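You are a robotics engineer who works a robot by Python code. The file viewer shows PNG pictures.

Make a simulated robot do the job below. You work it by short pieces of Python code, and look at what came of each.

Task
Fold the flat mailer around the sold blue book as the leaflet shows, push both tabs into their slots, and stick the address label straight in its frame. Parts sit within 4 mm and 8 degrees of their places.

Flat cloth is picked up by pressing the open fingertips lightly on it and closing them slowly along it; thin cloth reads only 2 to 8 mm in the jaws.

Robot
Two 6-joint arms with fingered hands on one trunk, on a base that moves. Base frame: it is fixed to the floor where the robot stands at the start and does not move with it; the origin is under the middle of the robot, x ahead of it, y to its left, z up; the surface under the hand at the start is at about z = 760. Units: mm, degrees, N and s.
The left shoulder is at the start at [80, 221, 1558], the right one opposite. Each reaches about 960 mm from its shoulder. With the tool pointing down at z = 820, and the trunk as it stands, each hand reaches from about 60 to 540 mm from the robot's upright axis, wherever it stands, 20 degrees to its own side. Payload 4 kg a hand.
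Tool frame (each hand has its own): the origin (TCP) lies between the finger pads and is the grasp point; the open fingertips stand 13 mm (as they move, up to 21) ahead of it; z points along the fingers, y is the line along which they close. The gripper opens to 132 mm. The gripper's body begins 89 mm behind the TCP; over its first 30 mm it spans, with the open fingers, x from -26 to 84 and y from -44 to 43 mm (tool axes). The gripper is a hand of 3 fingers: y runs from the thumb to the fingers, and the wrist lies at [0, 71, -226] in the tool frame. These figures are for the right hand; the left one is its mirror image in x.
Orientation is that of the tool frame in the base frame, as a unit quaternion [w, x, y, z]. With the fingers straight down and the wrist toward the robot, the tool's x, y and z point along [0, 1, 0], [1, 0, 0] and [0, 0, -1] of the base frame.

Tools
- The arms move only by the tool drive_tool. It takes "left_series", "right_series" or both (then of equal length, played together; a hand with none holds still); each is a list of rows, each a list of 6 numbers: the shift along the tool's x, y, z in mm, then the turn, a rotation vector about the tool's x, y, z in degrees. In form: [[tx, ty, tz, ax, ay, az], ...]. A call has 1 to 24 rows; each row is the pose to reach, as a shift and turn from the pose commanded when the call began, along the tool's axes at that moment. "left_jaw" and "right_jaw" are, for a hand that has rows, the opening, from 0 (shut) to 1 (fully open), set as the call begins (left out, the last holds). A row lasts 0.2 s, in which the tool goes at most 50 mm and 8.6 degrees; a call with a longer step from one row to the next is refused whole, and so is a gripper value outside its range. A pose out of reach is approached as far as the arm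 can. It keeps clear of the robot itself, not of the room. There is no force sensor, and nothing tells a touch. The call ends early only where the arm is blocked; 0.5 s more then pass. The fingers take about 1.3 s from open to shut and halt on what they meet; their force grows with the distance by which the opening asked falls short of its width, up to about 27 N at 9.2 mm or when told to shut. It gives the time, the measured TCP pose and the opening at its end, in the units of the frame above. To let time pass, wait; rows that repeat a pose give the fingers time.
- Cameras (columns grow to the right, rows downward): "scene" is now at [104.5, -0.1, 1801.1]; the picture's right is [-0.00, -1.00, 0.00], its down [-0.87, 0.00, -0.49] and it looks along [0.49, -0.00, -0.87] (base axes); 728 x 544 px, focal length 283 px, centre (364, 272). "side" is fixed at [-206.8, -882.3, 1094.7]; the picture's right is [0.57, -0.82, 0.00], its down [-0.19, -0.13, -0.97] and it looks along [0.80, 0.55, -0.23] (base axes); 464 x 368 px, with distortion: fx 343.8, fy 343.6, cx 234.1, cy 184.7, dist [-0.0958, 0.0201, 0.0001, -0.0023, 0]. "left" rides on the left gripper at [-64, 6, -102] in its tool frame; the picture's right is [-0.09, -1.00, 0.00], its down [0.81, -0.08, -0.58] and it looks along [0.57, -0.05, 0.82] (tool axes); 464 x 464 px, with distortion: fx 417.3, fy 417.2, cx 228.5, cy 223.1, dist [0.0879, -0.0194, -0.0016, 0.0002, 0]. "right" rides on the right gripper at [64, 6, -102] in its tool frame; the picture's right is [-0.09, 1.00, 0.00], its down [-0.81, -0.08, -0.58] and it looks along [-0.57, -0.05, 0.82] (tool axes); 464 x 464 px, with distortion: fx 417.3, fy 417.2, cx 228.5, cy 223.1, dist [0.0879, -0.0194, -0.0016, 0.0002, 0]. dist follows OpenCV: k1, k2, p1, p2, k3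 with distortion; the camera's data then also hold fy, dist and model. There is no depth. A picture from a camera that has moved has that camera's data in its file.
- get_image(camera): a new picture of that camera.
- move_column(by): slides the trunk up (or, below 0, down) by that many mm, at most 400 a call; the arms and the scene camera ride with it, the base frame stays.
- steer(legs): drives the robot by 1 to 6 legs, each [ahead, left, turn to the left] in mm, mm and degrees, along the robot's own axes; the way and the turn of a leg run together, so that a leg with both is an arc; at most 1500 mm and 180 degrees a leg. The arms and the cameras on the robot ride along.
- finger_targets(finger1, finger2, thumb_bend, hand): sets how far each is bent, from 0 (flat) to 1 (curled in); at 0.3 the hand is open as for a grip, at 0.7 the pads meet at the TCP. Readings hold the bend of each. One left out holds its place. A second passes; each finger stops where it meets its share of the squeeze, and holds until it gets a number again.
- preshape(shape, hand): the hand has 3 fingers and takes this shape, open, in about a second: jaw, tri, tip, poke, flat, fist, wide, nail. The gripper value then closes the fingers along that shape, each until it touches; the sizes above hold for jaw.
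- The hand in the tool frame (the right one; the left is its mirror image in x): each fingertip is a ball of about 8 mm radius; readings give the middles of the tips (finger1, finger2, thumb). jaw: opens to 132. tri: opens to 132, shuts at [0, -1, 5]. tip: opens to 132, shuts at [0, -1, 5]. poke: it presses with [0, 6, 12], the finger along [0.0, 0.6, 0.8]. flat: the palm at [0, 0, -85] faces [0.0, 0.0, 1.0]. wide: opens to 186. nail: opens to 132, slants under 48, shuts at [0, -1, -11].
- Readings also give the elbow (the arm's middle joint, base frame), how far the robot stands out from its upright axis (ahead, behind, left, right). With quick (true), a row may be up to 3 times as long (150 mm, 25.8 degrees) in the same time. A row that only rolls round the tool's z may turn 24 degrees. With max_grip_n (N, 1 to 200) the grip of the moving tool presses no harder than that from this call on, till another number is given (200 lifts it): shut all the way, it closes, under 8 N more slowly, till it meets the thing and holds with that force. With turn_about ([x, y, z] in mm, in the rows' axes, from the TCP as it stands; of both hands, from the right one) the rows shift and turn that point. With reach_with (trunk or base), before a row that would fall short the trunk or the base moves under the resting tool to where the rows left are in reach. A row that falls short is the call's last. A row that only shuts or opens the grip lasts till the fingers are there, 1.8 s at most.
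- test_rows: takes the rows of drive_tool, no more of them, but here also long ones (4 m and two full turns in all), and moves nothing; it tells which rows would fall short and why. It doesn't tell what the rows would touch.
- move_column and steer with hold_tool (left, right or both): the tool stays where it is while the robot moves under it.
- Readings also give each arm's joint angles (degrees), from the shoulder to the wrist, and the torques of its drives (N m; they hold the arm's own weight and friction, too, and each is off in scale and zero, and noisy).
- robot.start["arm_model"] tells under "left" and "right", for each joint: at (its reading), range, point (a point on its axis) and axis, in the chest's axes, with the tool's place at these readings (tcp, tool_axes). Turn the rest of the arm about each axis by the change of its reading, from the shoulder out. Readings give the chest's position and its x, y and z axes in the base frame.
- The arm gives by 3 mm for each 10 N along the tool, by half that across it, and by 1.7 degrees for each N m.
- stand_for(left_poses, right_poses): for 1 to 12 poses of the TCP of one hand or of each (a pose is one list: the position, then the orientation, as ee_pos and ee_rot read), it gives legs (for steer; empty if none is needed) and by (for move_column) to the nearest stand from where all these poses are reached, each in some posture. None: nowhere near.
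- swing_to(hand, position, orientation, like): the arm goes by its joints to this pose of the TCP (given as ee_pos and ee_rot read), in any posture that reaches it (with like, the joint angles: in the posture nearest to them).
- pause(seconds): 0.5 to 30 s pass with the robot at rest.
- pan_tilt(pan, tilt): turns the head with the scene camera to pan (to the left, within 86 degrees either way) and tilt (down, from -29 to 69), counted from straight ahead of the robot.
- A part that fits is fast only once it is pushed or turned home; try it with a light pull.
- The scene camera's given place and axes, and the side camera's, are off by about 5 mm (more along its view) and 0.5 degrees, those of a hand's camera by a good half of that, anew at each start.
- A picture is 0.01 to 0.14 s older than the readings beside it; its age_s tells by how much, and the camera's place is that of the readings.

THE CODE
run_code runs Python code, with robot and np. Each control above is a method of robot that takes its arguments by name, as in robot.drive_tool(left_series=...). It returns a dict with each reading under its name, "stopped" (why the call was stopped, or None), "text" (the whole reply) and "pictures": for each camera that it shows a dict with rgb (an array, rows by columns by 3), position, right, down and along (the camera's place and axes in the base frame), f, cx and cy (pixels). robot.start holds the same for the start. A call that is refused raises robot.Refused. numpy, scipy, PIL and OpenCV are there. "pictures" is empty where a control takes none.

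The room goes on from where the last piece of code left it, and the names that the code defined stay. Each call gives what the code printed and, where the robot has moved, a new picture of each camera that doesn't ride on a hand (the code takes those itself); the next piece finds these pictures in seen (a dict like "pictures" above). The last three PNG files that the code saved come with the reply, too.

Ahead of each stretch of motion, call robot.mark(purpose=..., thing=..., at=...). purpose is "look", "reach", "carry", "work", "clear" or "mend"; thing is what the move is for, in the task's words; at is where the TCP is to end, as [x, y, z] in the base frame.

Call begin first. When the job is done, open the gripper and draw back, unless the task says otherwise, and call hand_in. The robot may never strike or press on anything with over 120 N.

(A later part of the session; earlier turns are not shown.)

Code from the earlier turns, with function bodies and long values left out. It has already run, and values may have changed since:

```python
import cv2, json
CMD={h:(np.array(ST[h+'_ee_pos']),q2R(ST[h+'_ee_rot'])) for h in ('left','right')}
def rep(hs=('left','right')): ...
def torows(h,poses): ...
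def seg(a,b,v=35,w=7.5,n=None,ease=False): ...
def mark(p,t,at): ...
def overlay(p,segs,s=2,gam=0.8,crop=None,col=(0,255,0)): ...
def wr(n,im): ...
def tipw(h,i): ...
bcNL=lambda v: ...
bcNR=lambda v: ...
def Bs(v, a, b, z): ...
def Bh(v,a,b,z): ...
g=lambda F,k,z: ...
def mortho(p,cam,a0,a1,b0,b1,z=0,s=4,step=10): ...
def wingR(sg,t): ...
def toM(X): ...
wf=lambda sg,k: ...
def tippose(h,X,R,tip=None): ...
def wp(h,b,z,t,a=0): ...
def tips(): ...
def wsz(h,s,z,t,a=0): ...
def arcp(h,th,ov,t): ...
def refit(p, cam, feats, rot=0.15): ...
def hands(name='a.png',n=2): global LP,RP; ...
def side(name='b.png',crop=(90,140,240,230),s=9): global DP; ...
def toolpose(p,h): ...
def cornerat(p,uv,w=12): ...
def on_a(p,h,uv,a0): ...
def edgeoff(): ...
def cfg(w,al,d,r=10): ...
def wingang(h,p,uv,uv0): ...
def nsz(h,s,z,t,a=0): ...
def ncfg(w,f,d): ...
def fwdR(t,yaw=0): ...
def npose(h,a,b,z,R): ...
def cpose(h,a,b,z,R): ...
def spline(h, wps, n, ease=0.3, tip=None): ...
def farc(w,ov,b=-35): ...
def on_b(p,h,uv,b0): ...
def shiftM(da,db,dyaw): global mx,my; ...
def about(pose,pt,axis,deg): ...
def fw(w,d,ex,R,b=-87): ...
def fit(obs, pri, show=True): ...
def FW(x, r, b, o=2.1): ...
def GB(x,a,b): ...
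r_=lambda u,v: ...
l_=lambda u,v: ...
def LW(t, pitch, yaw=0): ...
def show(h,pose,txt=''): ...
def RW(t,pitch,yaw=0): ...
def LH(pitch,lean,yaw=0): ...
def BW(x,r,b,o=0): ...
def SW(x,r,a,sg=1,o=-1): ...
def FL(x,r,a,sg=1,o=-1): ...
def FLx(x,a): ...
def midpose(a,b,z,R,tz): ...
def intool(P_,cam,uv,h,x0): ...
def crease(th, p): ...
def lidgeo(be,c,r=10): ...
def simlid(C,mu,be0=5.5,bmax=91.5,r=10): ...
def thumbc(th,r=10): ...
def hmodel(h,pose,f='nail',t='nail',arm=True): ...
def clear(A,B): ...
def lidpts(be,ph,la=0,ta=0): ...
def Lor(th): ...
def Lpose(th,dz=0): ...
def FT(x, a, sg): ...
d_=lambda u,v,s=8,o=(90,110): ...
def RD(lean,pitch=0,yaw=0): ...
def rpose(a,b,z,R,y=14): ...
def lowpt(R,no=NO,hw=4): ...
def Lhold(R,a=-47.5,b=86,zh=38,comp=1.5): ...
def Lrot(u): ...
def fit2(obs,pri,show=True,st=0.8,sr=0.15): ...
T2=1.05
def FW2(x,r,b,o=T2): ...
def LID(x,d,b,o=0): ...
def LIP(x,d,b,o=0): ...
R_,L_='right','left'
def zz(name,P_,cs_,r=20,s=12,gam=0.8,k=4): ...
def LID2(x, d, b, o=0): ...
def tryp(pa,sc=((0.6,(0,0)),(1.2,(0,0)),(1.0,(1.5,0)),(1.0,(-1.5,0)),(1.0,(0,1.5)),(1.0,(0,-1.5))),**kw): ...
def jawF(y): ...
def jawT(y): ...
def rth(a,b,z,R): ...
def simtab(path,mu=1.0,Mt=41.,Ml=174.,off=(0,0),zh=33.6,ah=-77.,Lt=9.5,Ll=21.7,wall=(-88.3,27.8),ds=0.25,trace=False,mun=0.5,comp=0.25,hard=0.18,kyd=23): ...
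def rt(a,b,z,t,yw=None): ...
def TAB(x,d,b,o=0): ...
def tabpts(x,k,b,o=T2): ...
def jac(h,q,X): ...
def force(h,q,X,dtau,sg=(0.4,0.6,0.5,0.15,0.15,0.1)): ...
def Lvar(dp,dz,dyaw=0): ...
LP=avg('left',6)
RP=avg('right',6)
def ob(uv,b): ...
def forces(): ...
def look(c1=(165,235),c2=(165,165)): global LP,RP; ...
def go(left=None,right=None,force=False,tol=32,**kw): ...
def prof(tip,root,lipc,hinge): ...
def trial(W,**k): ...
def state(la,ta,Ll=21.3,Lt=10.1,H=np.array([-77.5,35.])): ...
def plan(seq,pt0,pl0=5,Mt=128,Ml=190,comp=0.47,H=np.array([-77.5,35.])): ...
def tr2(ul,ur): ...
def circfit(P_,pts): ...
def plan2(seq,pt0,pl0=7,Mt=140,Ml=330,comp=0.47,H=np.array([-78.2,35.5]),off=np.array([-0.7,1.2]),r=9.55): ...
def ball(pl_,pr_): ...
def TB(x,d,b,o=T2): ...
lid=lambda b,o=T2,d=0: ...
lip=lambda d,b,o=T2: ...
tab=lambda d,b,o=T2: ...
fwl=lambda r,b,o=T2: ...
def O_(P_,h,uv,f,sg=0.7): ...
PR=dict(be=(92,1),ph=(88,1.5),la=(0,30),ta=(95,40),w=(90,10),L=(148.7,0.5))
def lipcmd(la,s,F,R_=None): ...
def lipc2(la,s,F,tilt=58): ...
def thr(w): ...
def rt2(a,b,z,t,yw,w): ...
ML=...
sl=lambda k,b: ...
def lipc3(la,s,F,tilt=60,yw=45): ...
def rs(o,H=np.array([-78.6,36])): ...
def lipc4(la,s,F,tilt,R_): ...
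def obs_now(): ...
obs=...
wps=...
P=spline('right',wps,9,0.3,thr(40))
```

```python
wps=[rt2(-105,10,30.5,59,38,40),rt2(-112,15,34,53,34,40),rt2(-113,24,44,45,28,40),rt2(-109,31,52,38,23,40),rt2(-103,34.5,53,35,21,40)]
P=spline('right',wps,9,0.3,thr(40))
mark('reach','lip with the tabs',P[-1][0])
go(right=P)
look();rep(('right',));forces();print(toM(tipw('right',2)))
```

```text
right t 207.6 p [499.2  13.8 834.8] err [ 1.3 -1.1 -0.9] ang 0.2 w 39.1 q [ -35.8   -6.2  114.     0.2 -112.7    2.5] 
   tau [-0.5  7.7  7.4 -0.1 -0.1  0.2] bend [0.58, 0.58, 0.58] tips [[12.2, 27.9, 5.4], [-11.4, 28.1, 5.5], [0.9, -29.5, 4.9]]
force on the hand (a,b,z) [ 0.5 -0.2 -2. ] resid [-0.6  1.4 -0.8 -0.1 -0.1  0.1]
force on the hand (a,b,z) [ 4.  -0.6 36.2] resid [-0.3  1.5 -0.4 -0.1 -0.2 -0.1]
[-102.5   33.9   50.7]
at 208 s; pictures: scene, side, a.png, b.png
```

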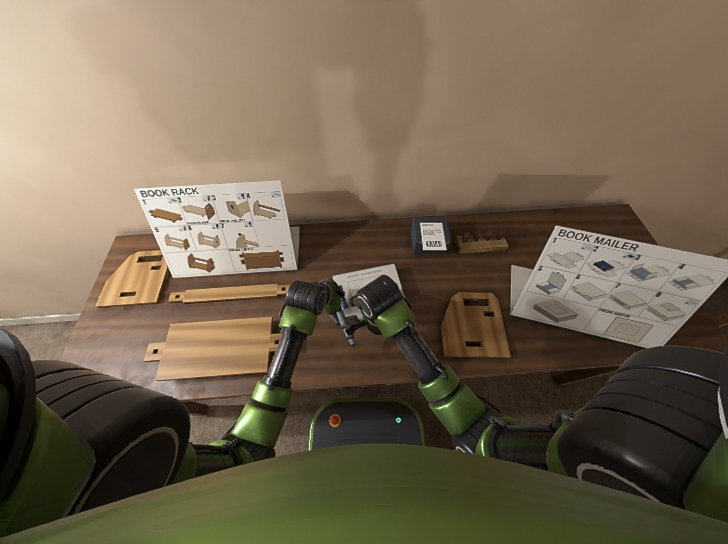

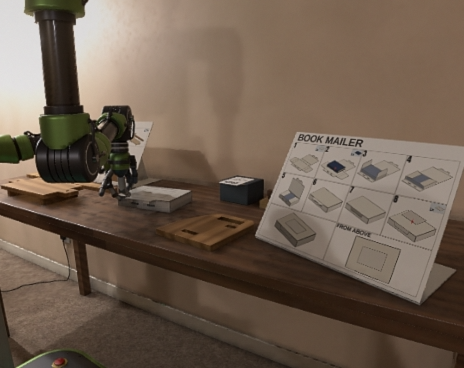

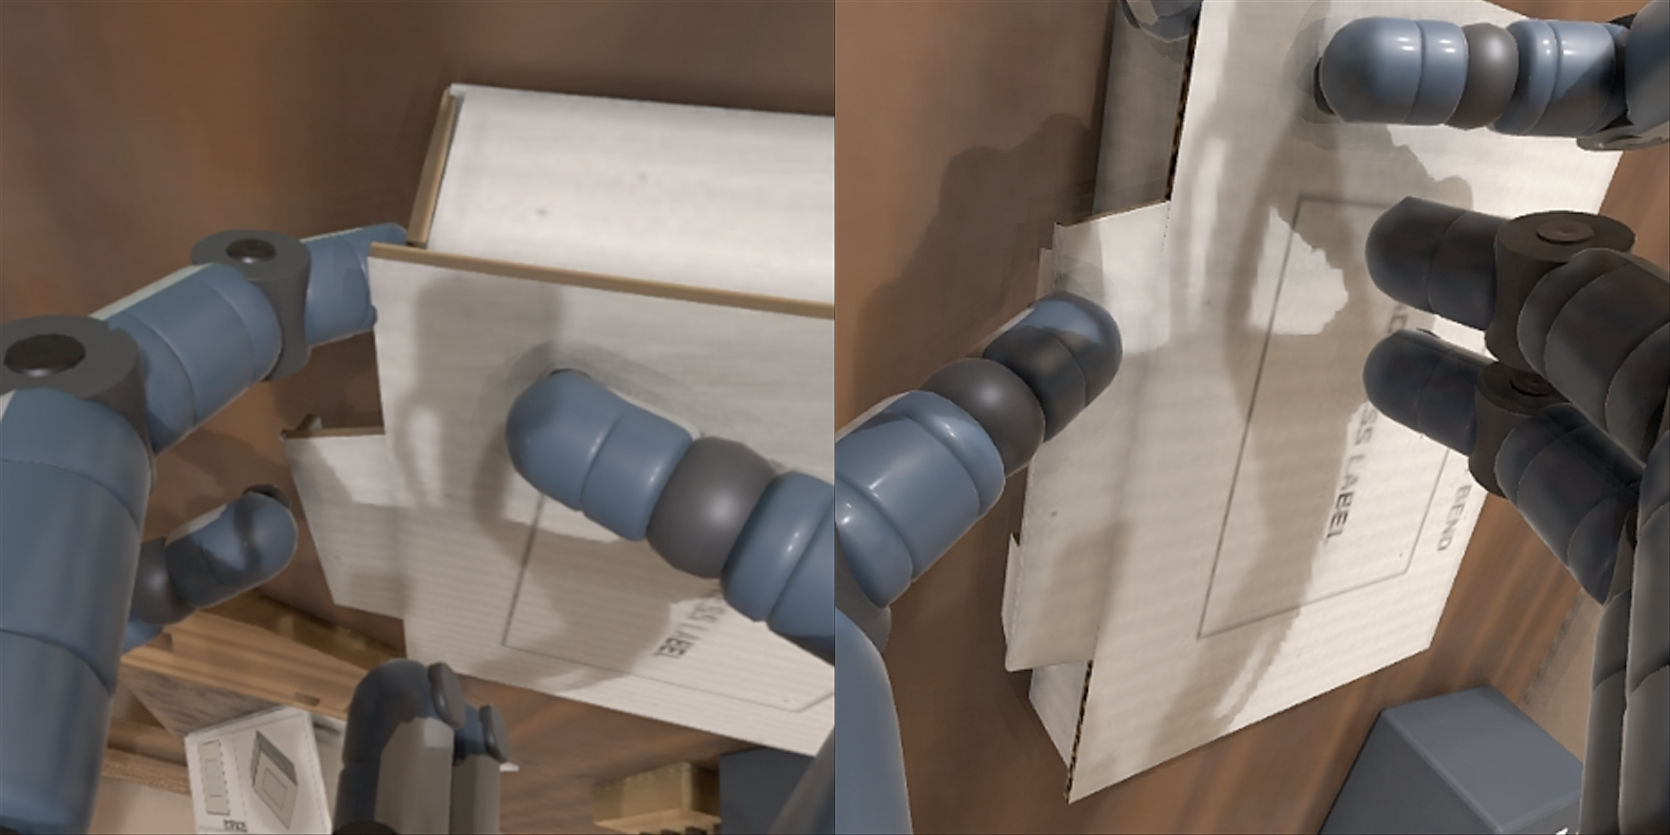

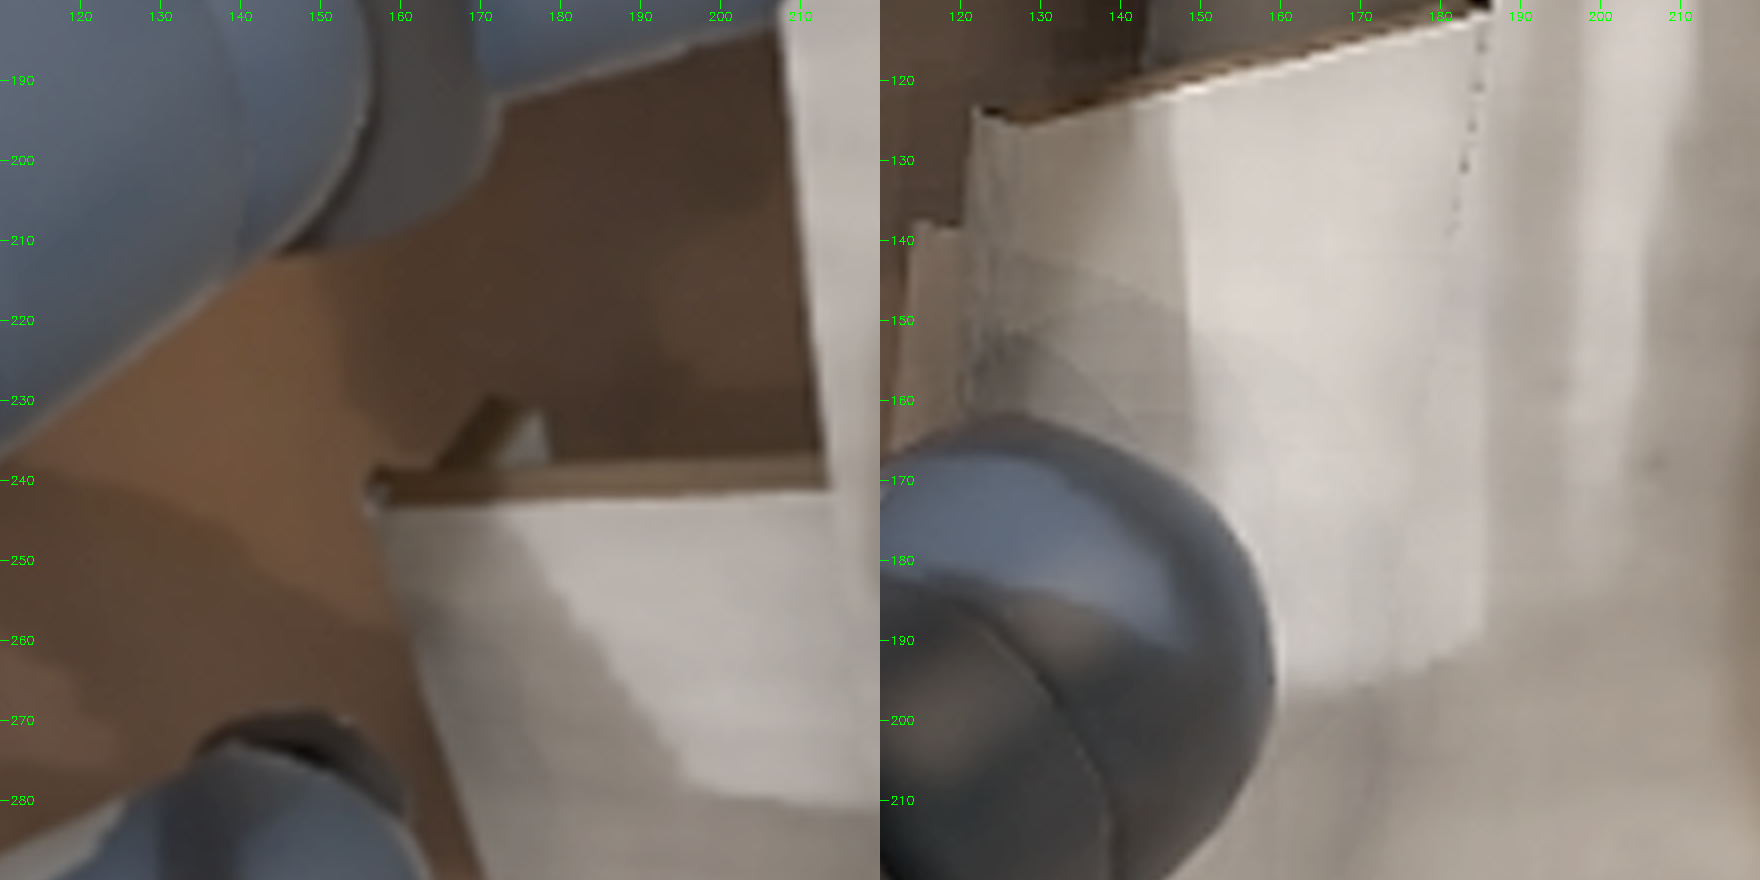

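```python
zz('a.png',LP,[(167,238),(213,242),(206,140),(226,366),(186,335),(251,48),(225,343),(232,135)],r=14,s=16)
zz('b.png',RP,[(118,131),(185,113),(131,445),(96,372),(98,298),(330,360),(143,366),(109,388)],r=14,s=16)
```

```text
at 208 s; pictures: a.png, b.png
```

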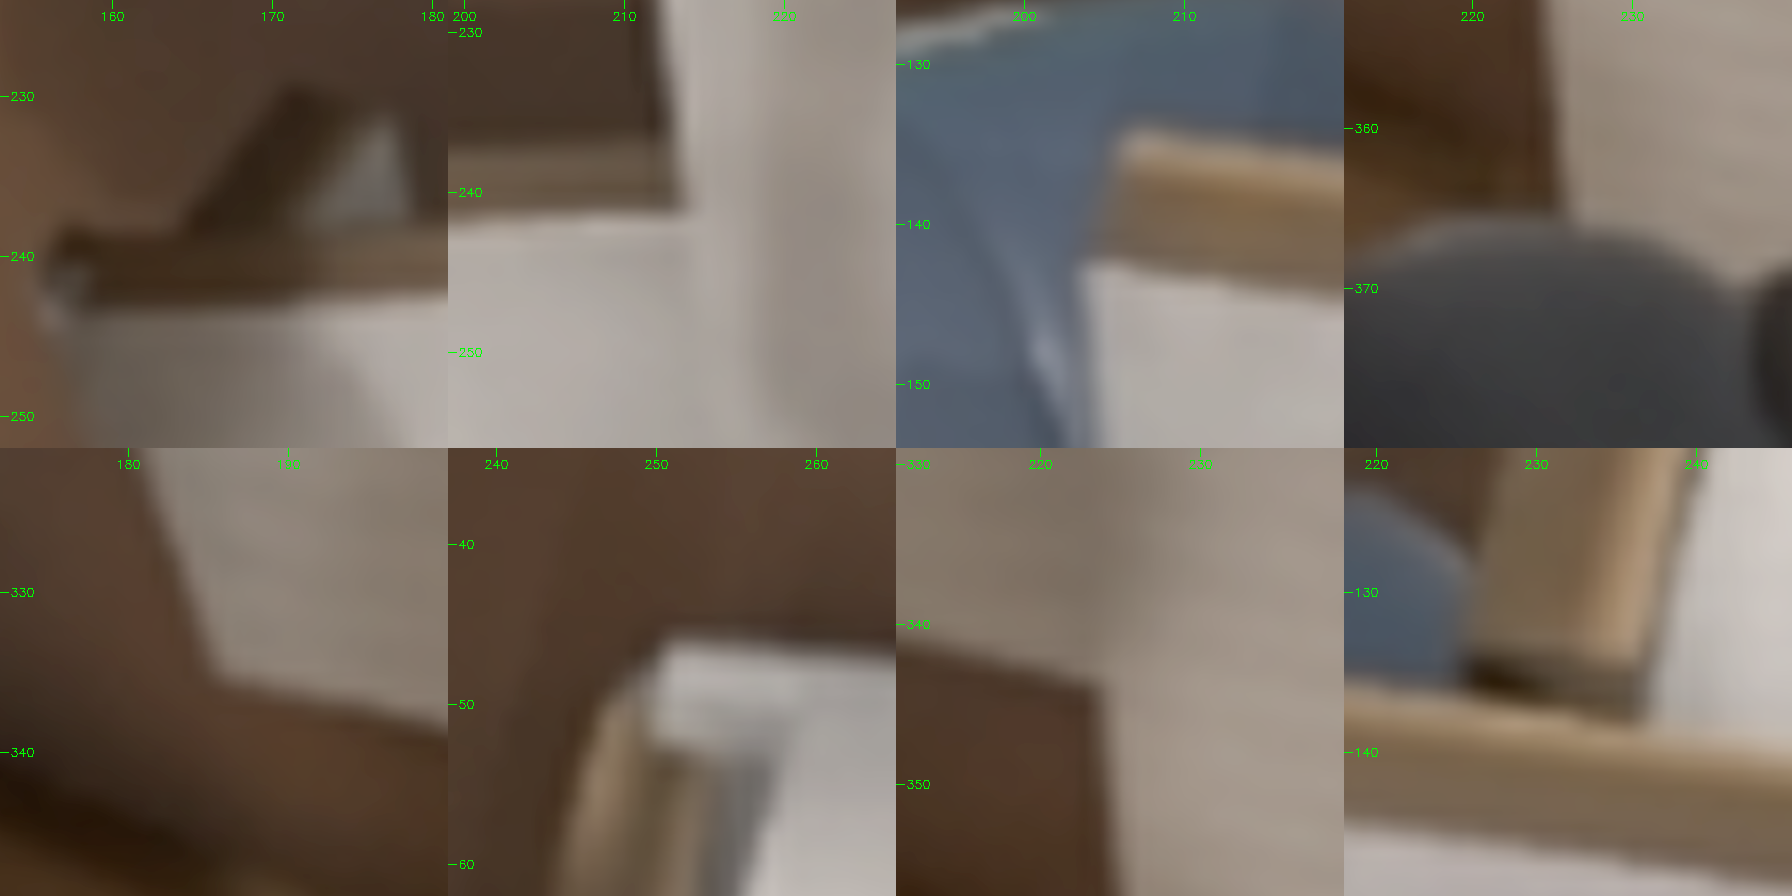

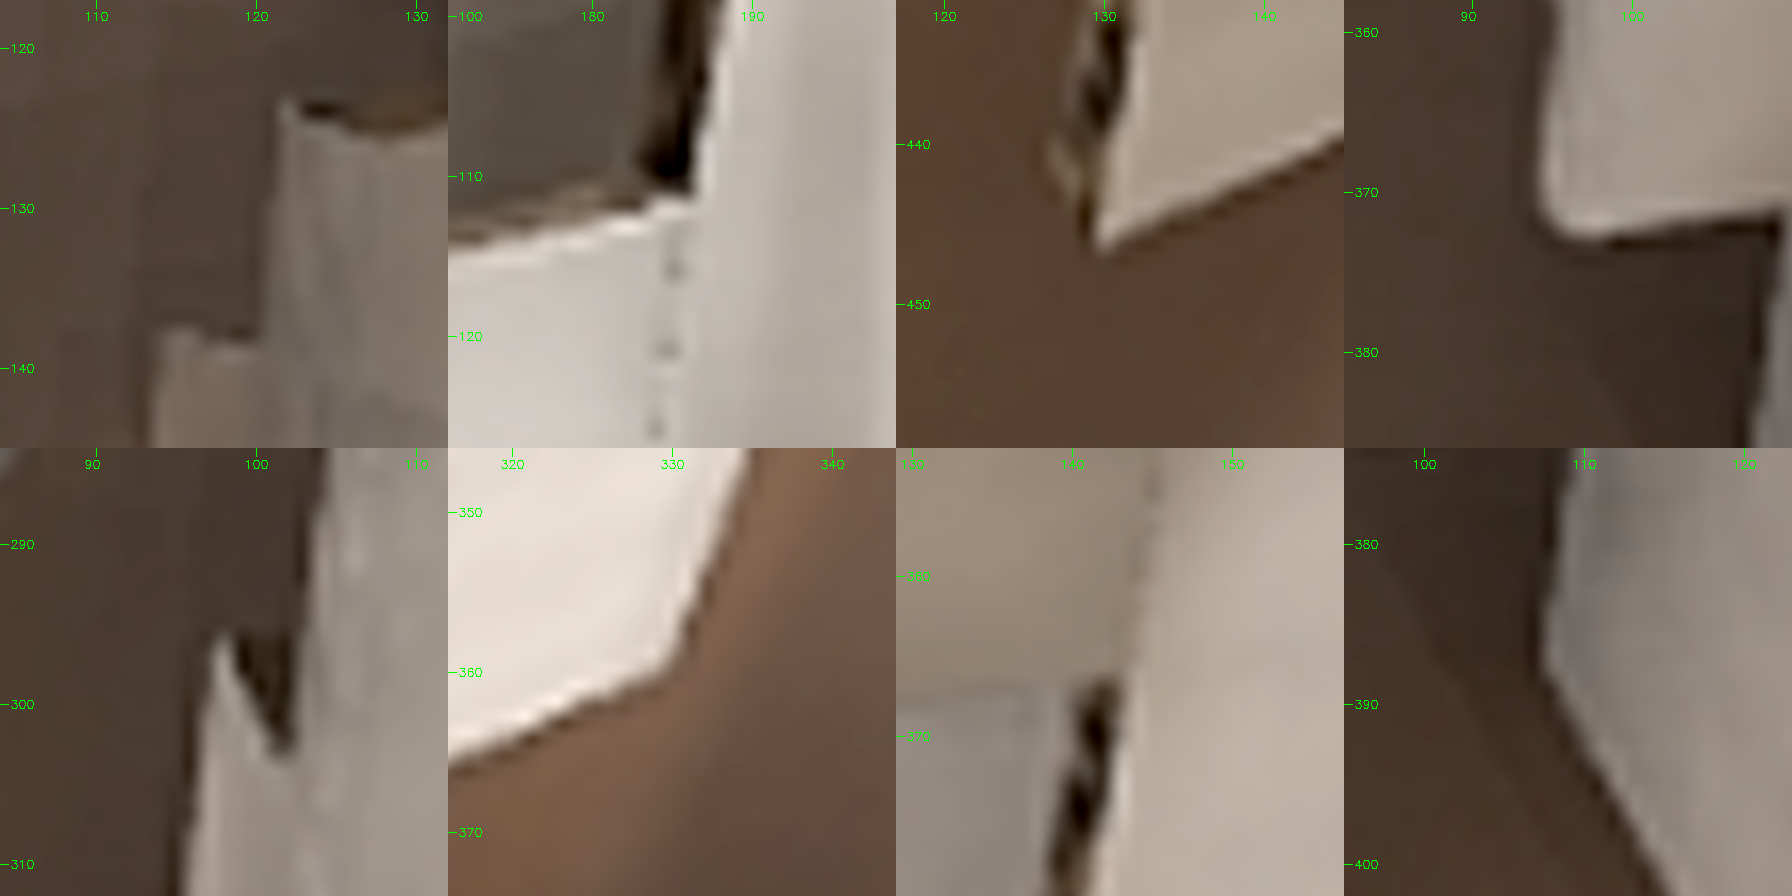

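```python
obs=[O_(LP,L_,(203.7,142.2),lid(105.5)),O_(LP,L_,(213.8,241.3),lid(56.2)),O_(LP,L_,(223.8,343.8),lid(-56.2)),
 O_(LP,L_,(157.5,243.5),lip(20.8,50.5),1.2),O_(LP,L_,(186.5,335.5),lip(20.8,-50.5),1.2),
 O_(LP,L_,(171.2,229.2),tab(10.1,43.1)),O_(LP,L_,(177,231),tab(10.1,43.1,-T2)),
 O_(RP,R_,(114.5,137.5),tab(10.1,43.1)),O_(RP,R_,(97.6,295.3),tab(10.1,-20.7)),O_(RP,R_,(186.3,111.3),lid(56.2)),O_(RP,R_,(129.7,446.7),lid(-105.5)),O_(RP,R_,(142.8,366.3),lid(-56.2)),
 O_(RP,R_,(126.5,125.8),lip(20.8,50.5),1.2),O_(RP,R_,(96.5,372.7),lip(20.8,-50.5),1.2),O_(RP,R_,(330,360),lambda x:LID(x,0,-105.5,T2),1.5)]
x=fit2(obs,dict(PR,la=(-5,30),ta=(100,20),w=(91,1)))
print(LID(x,x['L'],0),TB(x,10.1,0,0))
```

```text
da=0.5(1.0) db=-0.2(0.8) dy=0.1(0.1) dz=-0.0(0.3) be=92.1(0.8) ph=88.2(0.9) la=-3.1(0.8) ta=103.6(1.1) w=91.0(1.0) L=148.8(0.5) 
 res [1.4, 1.9, 0.2, 0.7, 0.4, 1.0, 0.5, 0.9, 0.6, 0.5, 1.0, 0.5, 0.9, 1.6, 0.4] 
 cam [0.6, 0.7, 0.1, 0.1, -0.1, 0.0, -0.6, -0.7, 0.0, 0.1, 0.1, 0.0]
(np.float64(-77.60096236738352), 0, np.float64(35.24017709730079)) (np.float64(-96.48327422532122), 0, np.float64(26.327177958942173))
at 208 s; pictures: none, as the robot has not moved
```

```python
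def stroke(pts,n=2,b=34.5,yw=21,w=40):
    out=[];cur=CMD['right']
    for a,z,t in pts:
        nx=rt2(a,b,z,t,yw,w);out+=seg(cur,nx,n=n);cur=nx
    return out
S1=stroke([(-100.8,42.2,35),(-99.4,34.8,35),(-95.9,28.2,38),(-92.5,24.6,46),(-88.9,22.2,55)])
mark('work','lip with the tabs',S1[-1][0])
go(right=S1)
look((195,205),(165,165));rep(('right',));forces();print(toM(tipw('right',2)))
```

```text
right t 210.3 p [502.5  13.  811.1] err [-2.5 -0.5  0.3] ang 0.4 w 39.1 q [-35.6 -17.5 113.6  -0.5 -81.5   2.4] 
   tau [ 0.8  4.8  7.8 -0.3  1.   0.2] bend [0.58, 0.58, 0.58] tips [[12.2, 27.9, 5.4], [-11.4, 28.1, 5.5], [-0.6, -31.2, 4.9]]
force on the hand (a,b,z) [-3.5 -0.2  1.2] resid [ 0.  -2.4  0.2  0.   0.4  0. ]
force on the hand (a,b,z) [ 5.   0.1 36.2] resid [-0.6  0.9 -0.1 -0.1 -0.1 -0. ]
[-92.3  33.6  19.8]
at 210 s; pictures: scene, side, a.png, b.png
```

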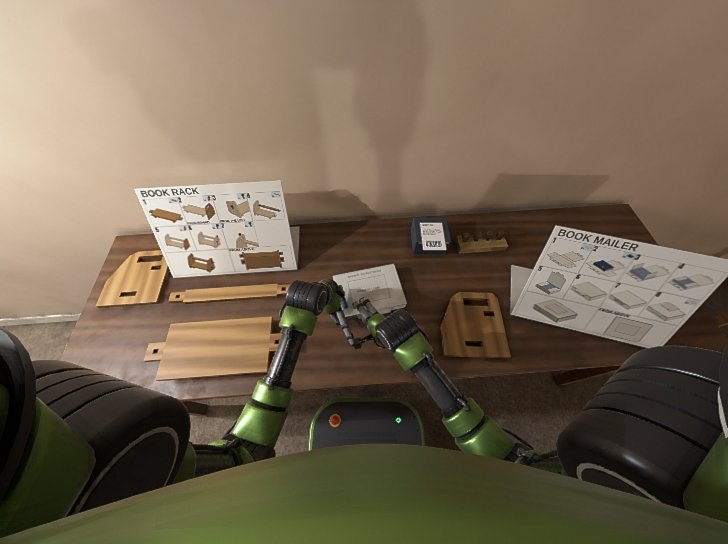

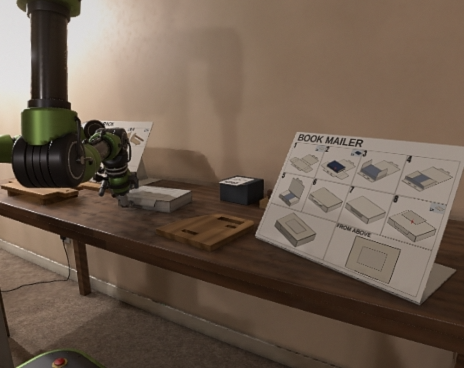

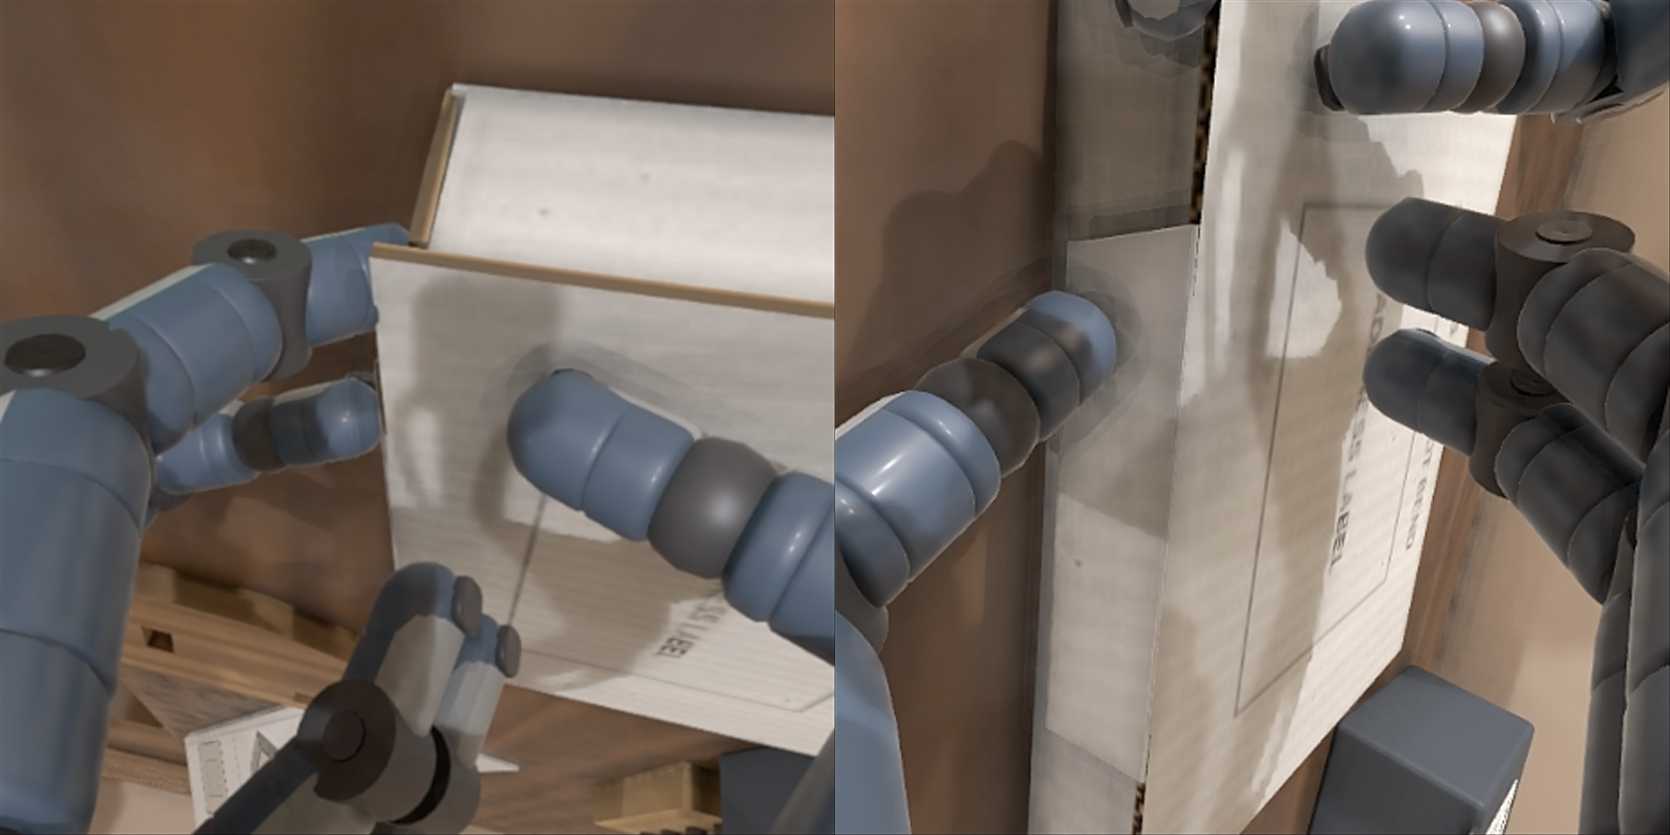

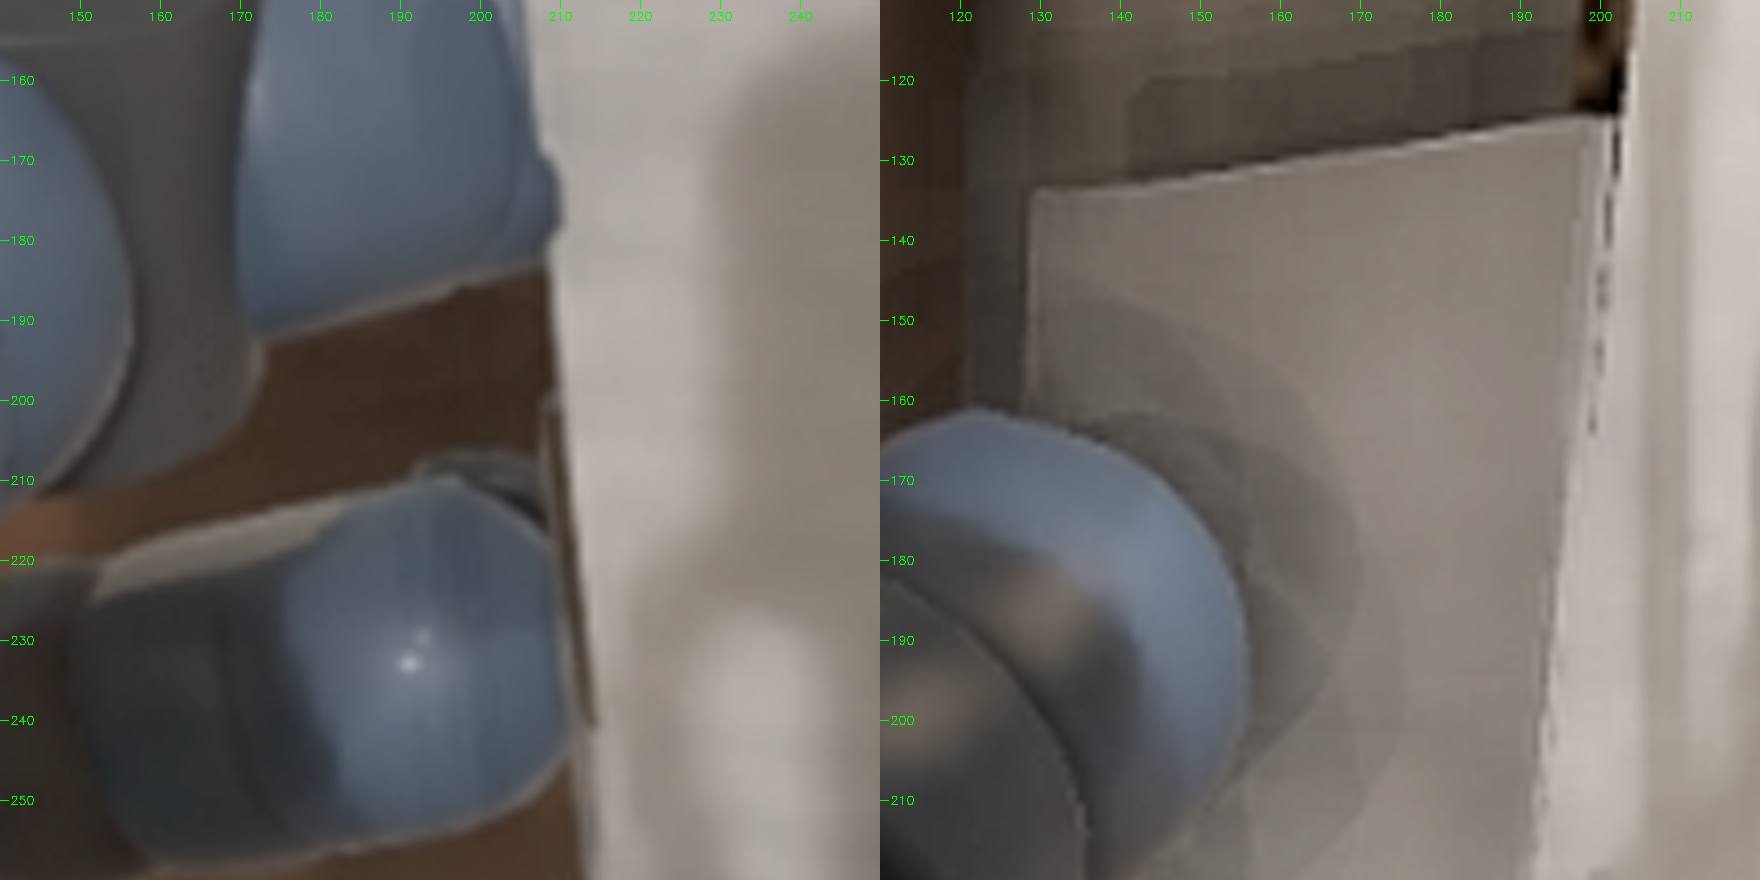

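```python
S2=stroke([(-85.5,22.3,61),(-82,22.5,65)])
mark('work','tabs into their slots',S2[-1][0])
go(right=S2)
look((195,205),(165,165));rep(('right',));forces();print(toM(tipw('right',2)))
```

```text
right t 211.6 p [504.9  11.8 811.1] err [-2.9 -0.6 -1.8] ang 0.6 w 41.9 q [-34.8 -21.9 112.4  -0.1 -66.2   1.2] 
   tau [ 2.2  7.2 10.  -0.8  2.2  0.4] bend [0.58, 0.58, 0.57] tips [[12.2, 27.9, 5.4], [-11.4, 28.1, 5.5], [-0.2, -30.9, 4.2]]
force on the hand (a,b,z) [-5.6  2.1 -4.4] resid [ 0.2 -2.9 -0.7  0.1  0.6  0. ]
force on the hand (a,b,z) [ 5.7 -0.7 34.1] resid [-0.2  0.4 -0.1 -0.1 -0.1  0.1]
[-86.1  34.   18.4]
at 212 s; pictures: scene, side, a.png, b.png
```

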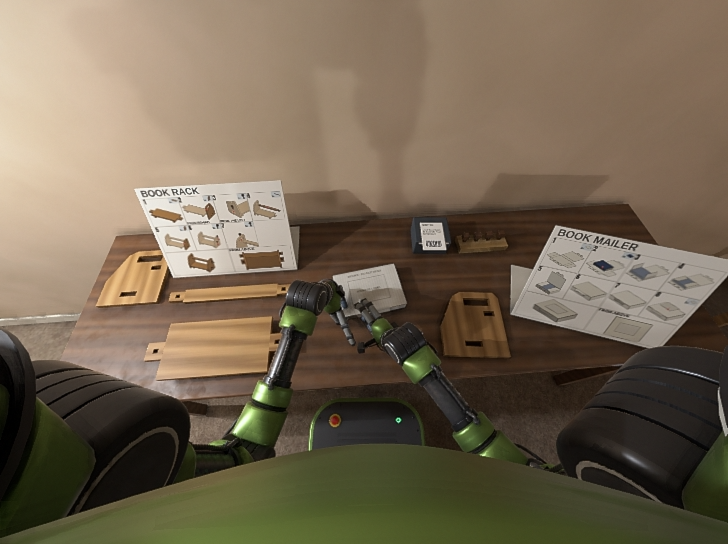

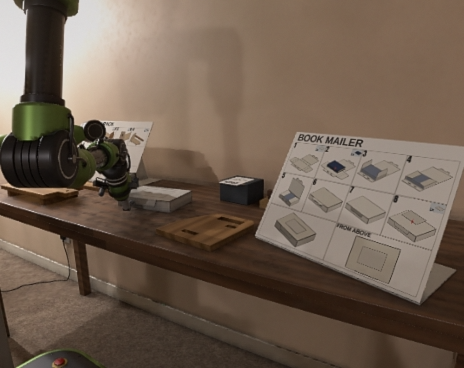

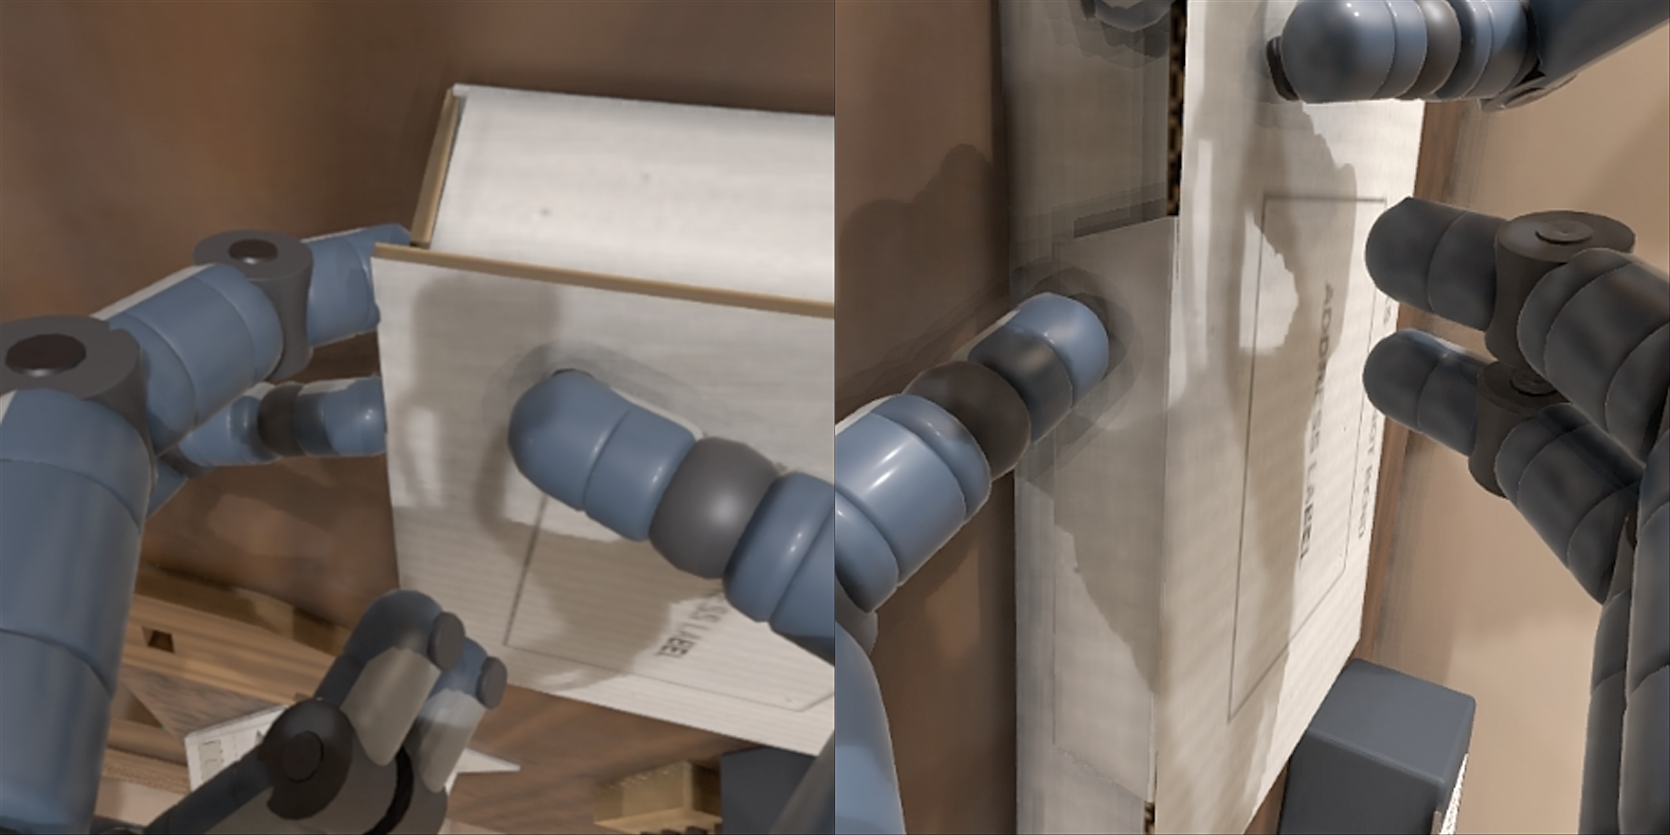

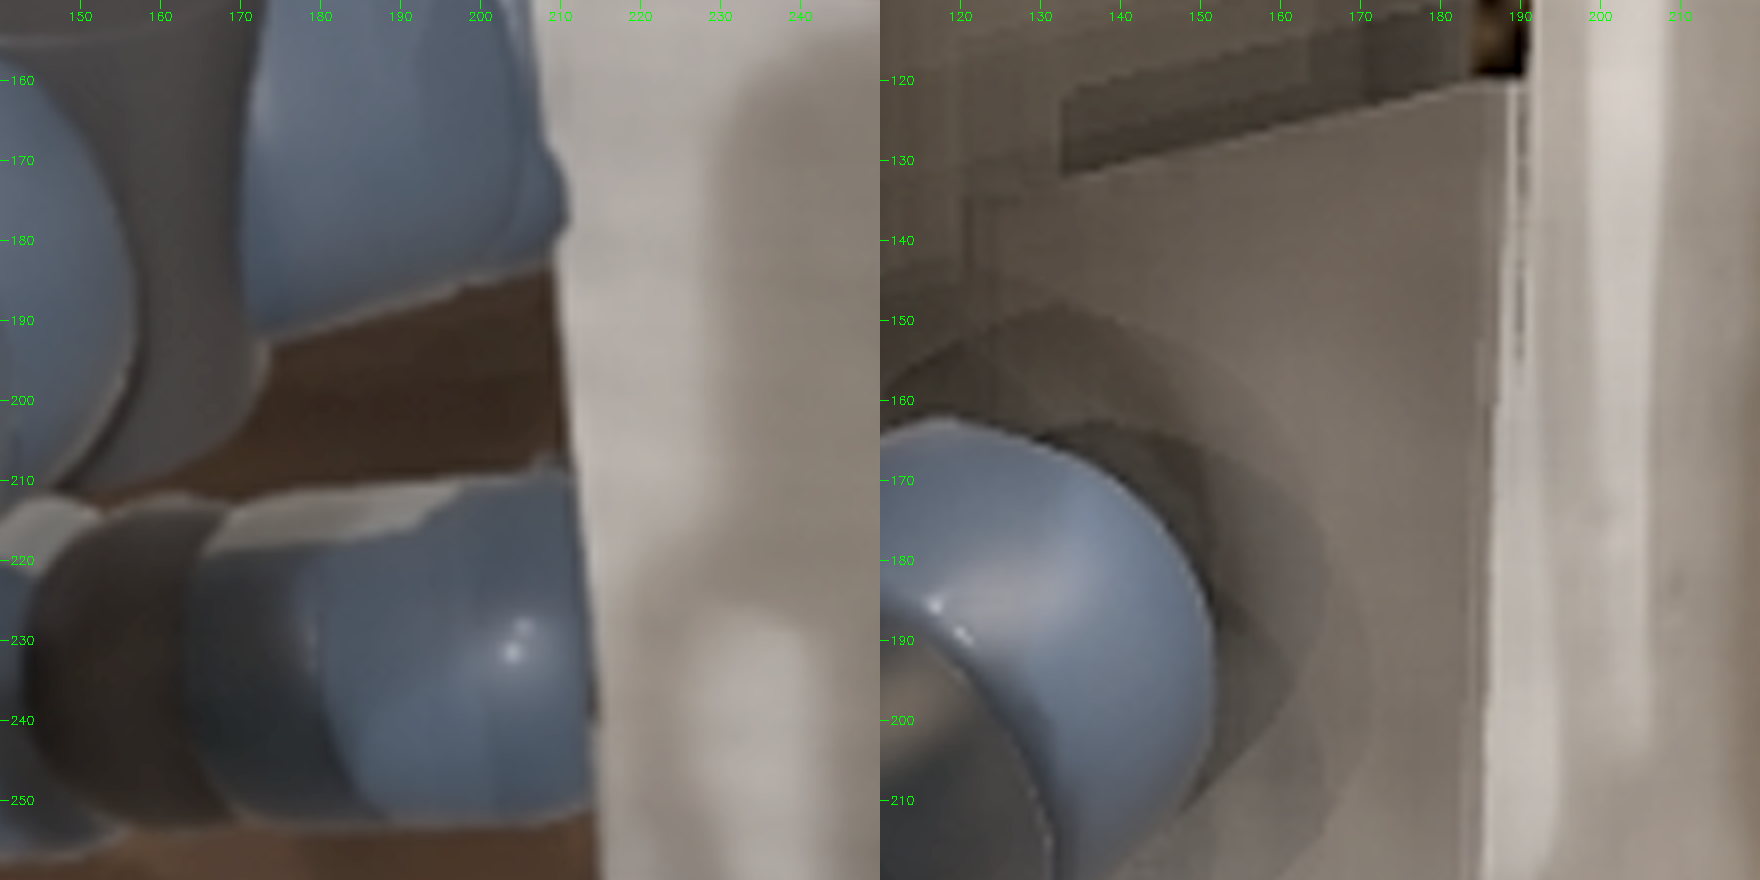

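```python
def enh(P_,lo=None):
    q=dict(P_);g=P_['rgb'].astype(float);b=cv2.GaussianBlur(g,(0,0),12);q['rgb']=np.clip(128+(g-b)*5,0,255).astype(np.uint8);return q
zz('b.png',enh(RP),[(125,134),(188,121),(124,415),(176,444),(294,360),(100,400),(140,425),(100,130)],r=14,s=16)
wr('a.png',overlay(enh(RP),[],3,crop=(60,0,330,464)))
zz('c.png',LP,[(213,242),(206,140),(251,48),(232,135)],r=14,s=16)
```

```text
at 212 s; pictures: b.png, a.png, c.png
```

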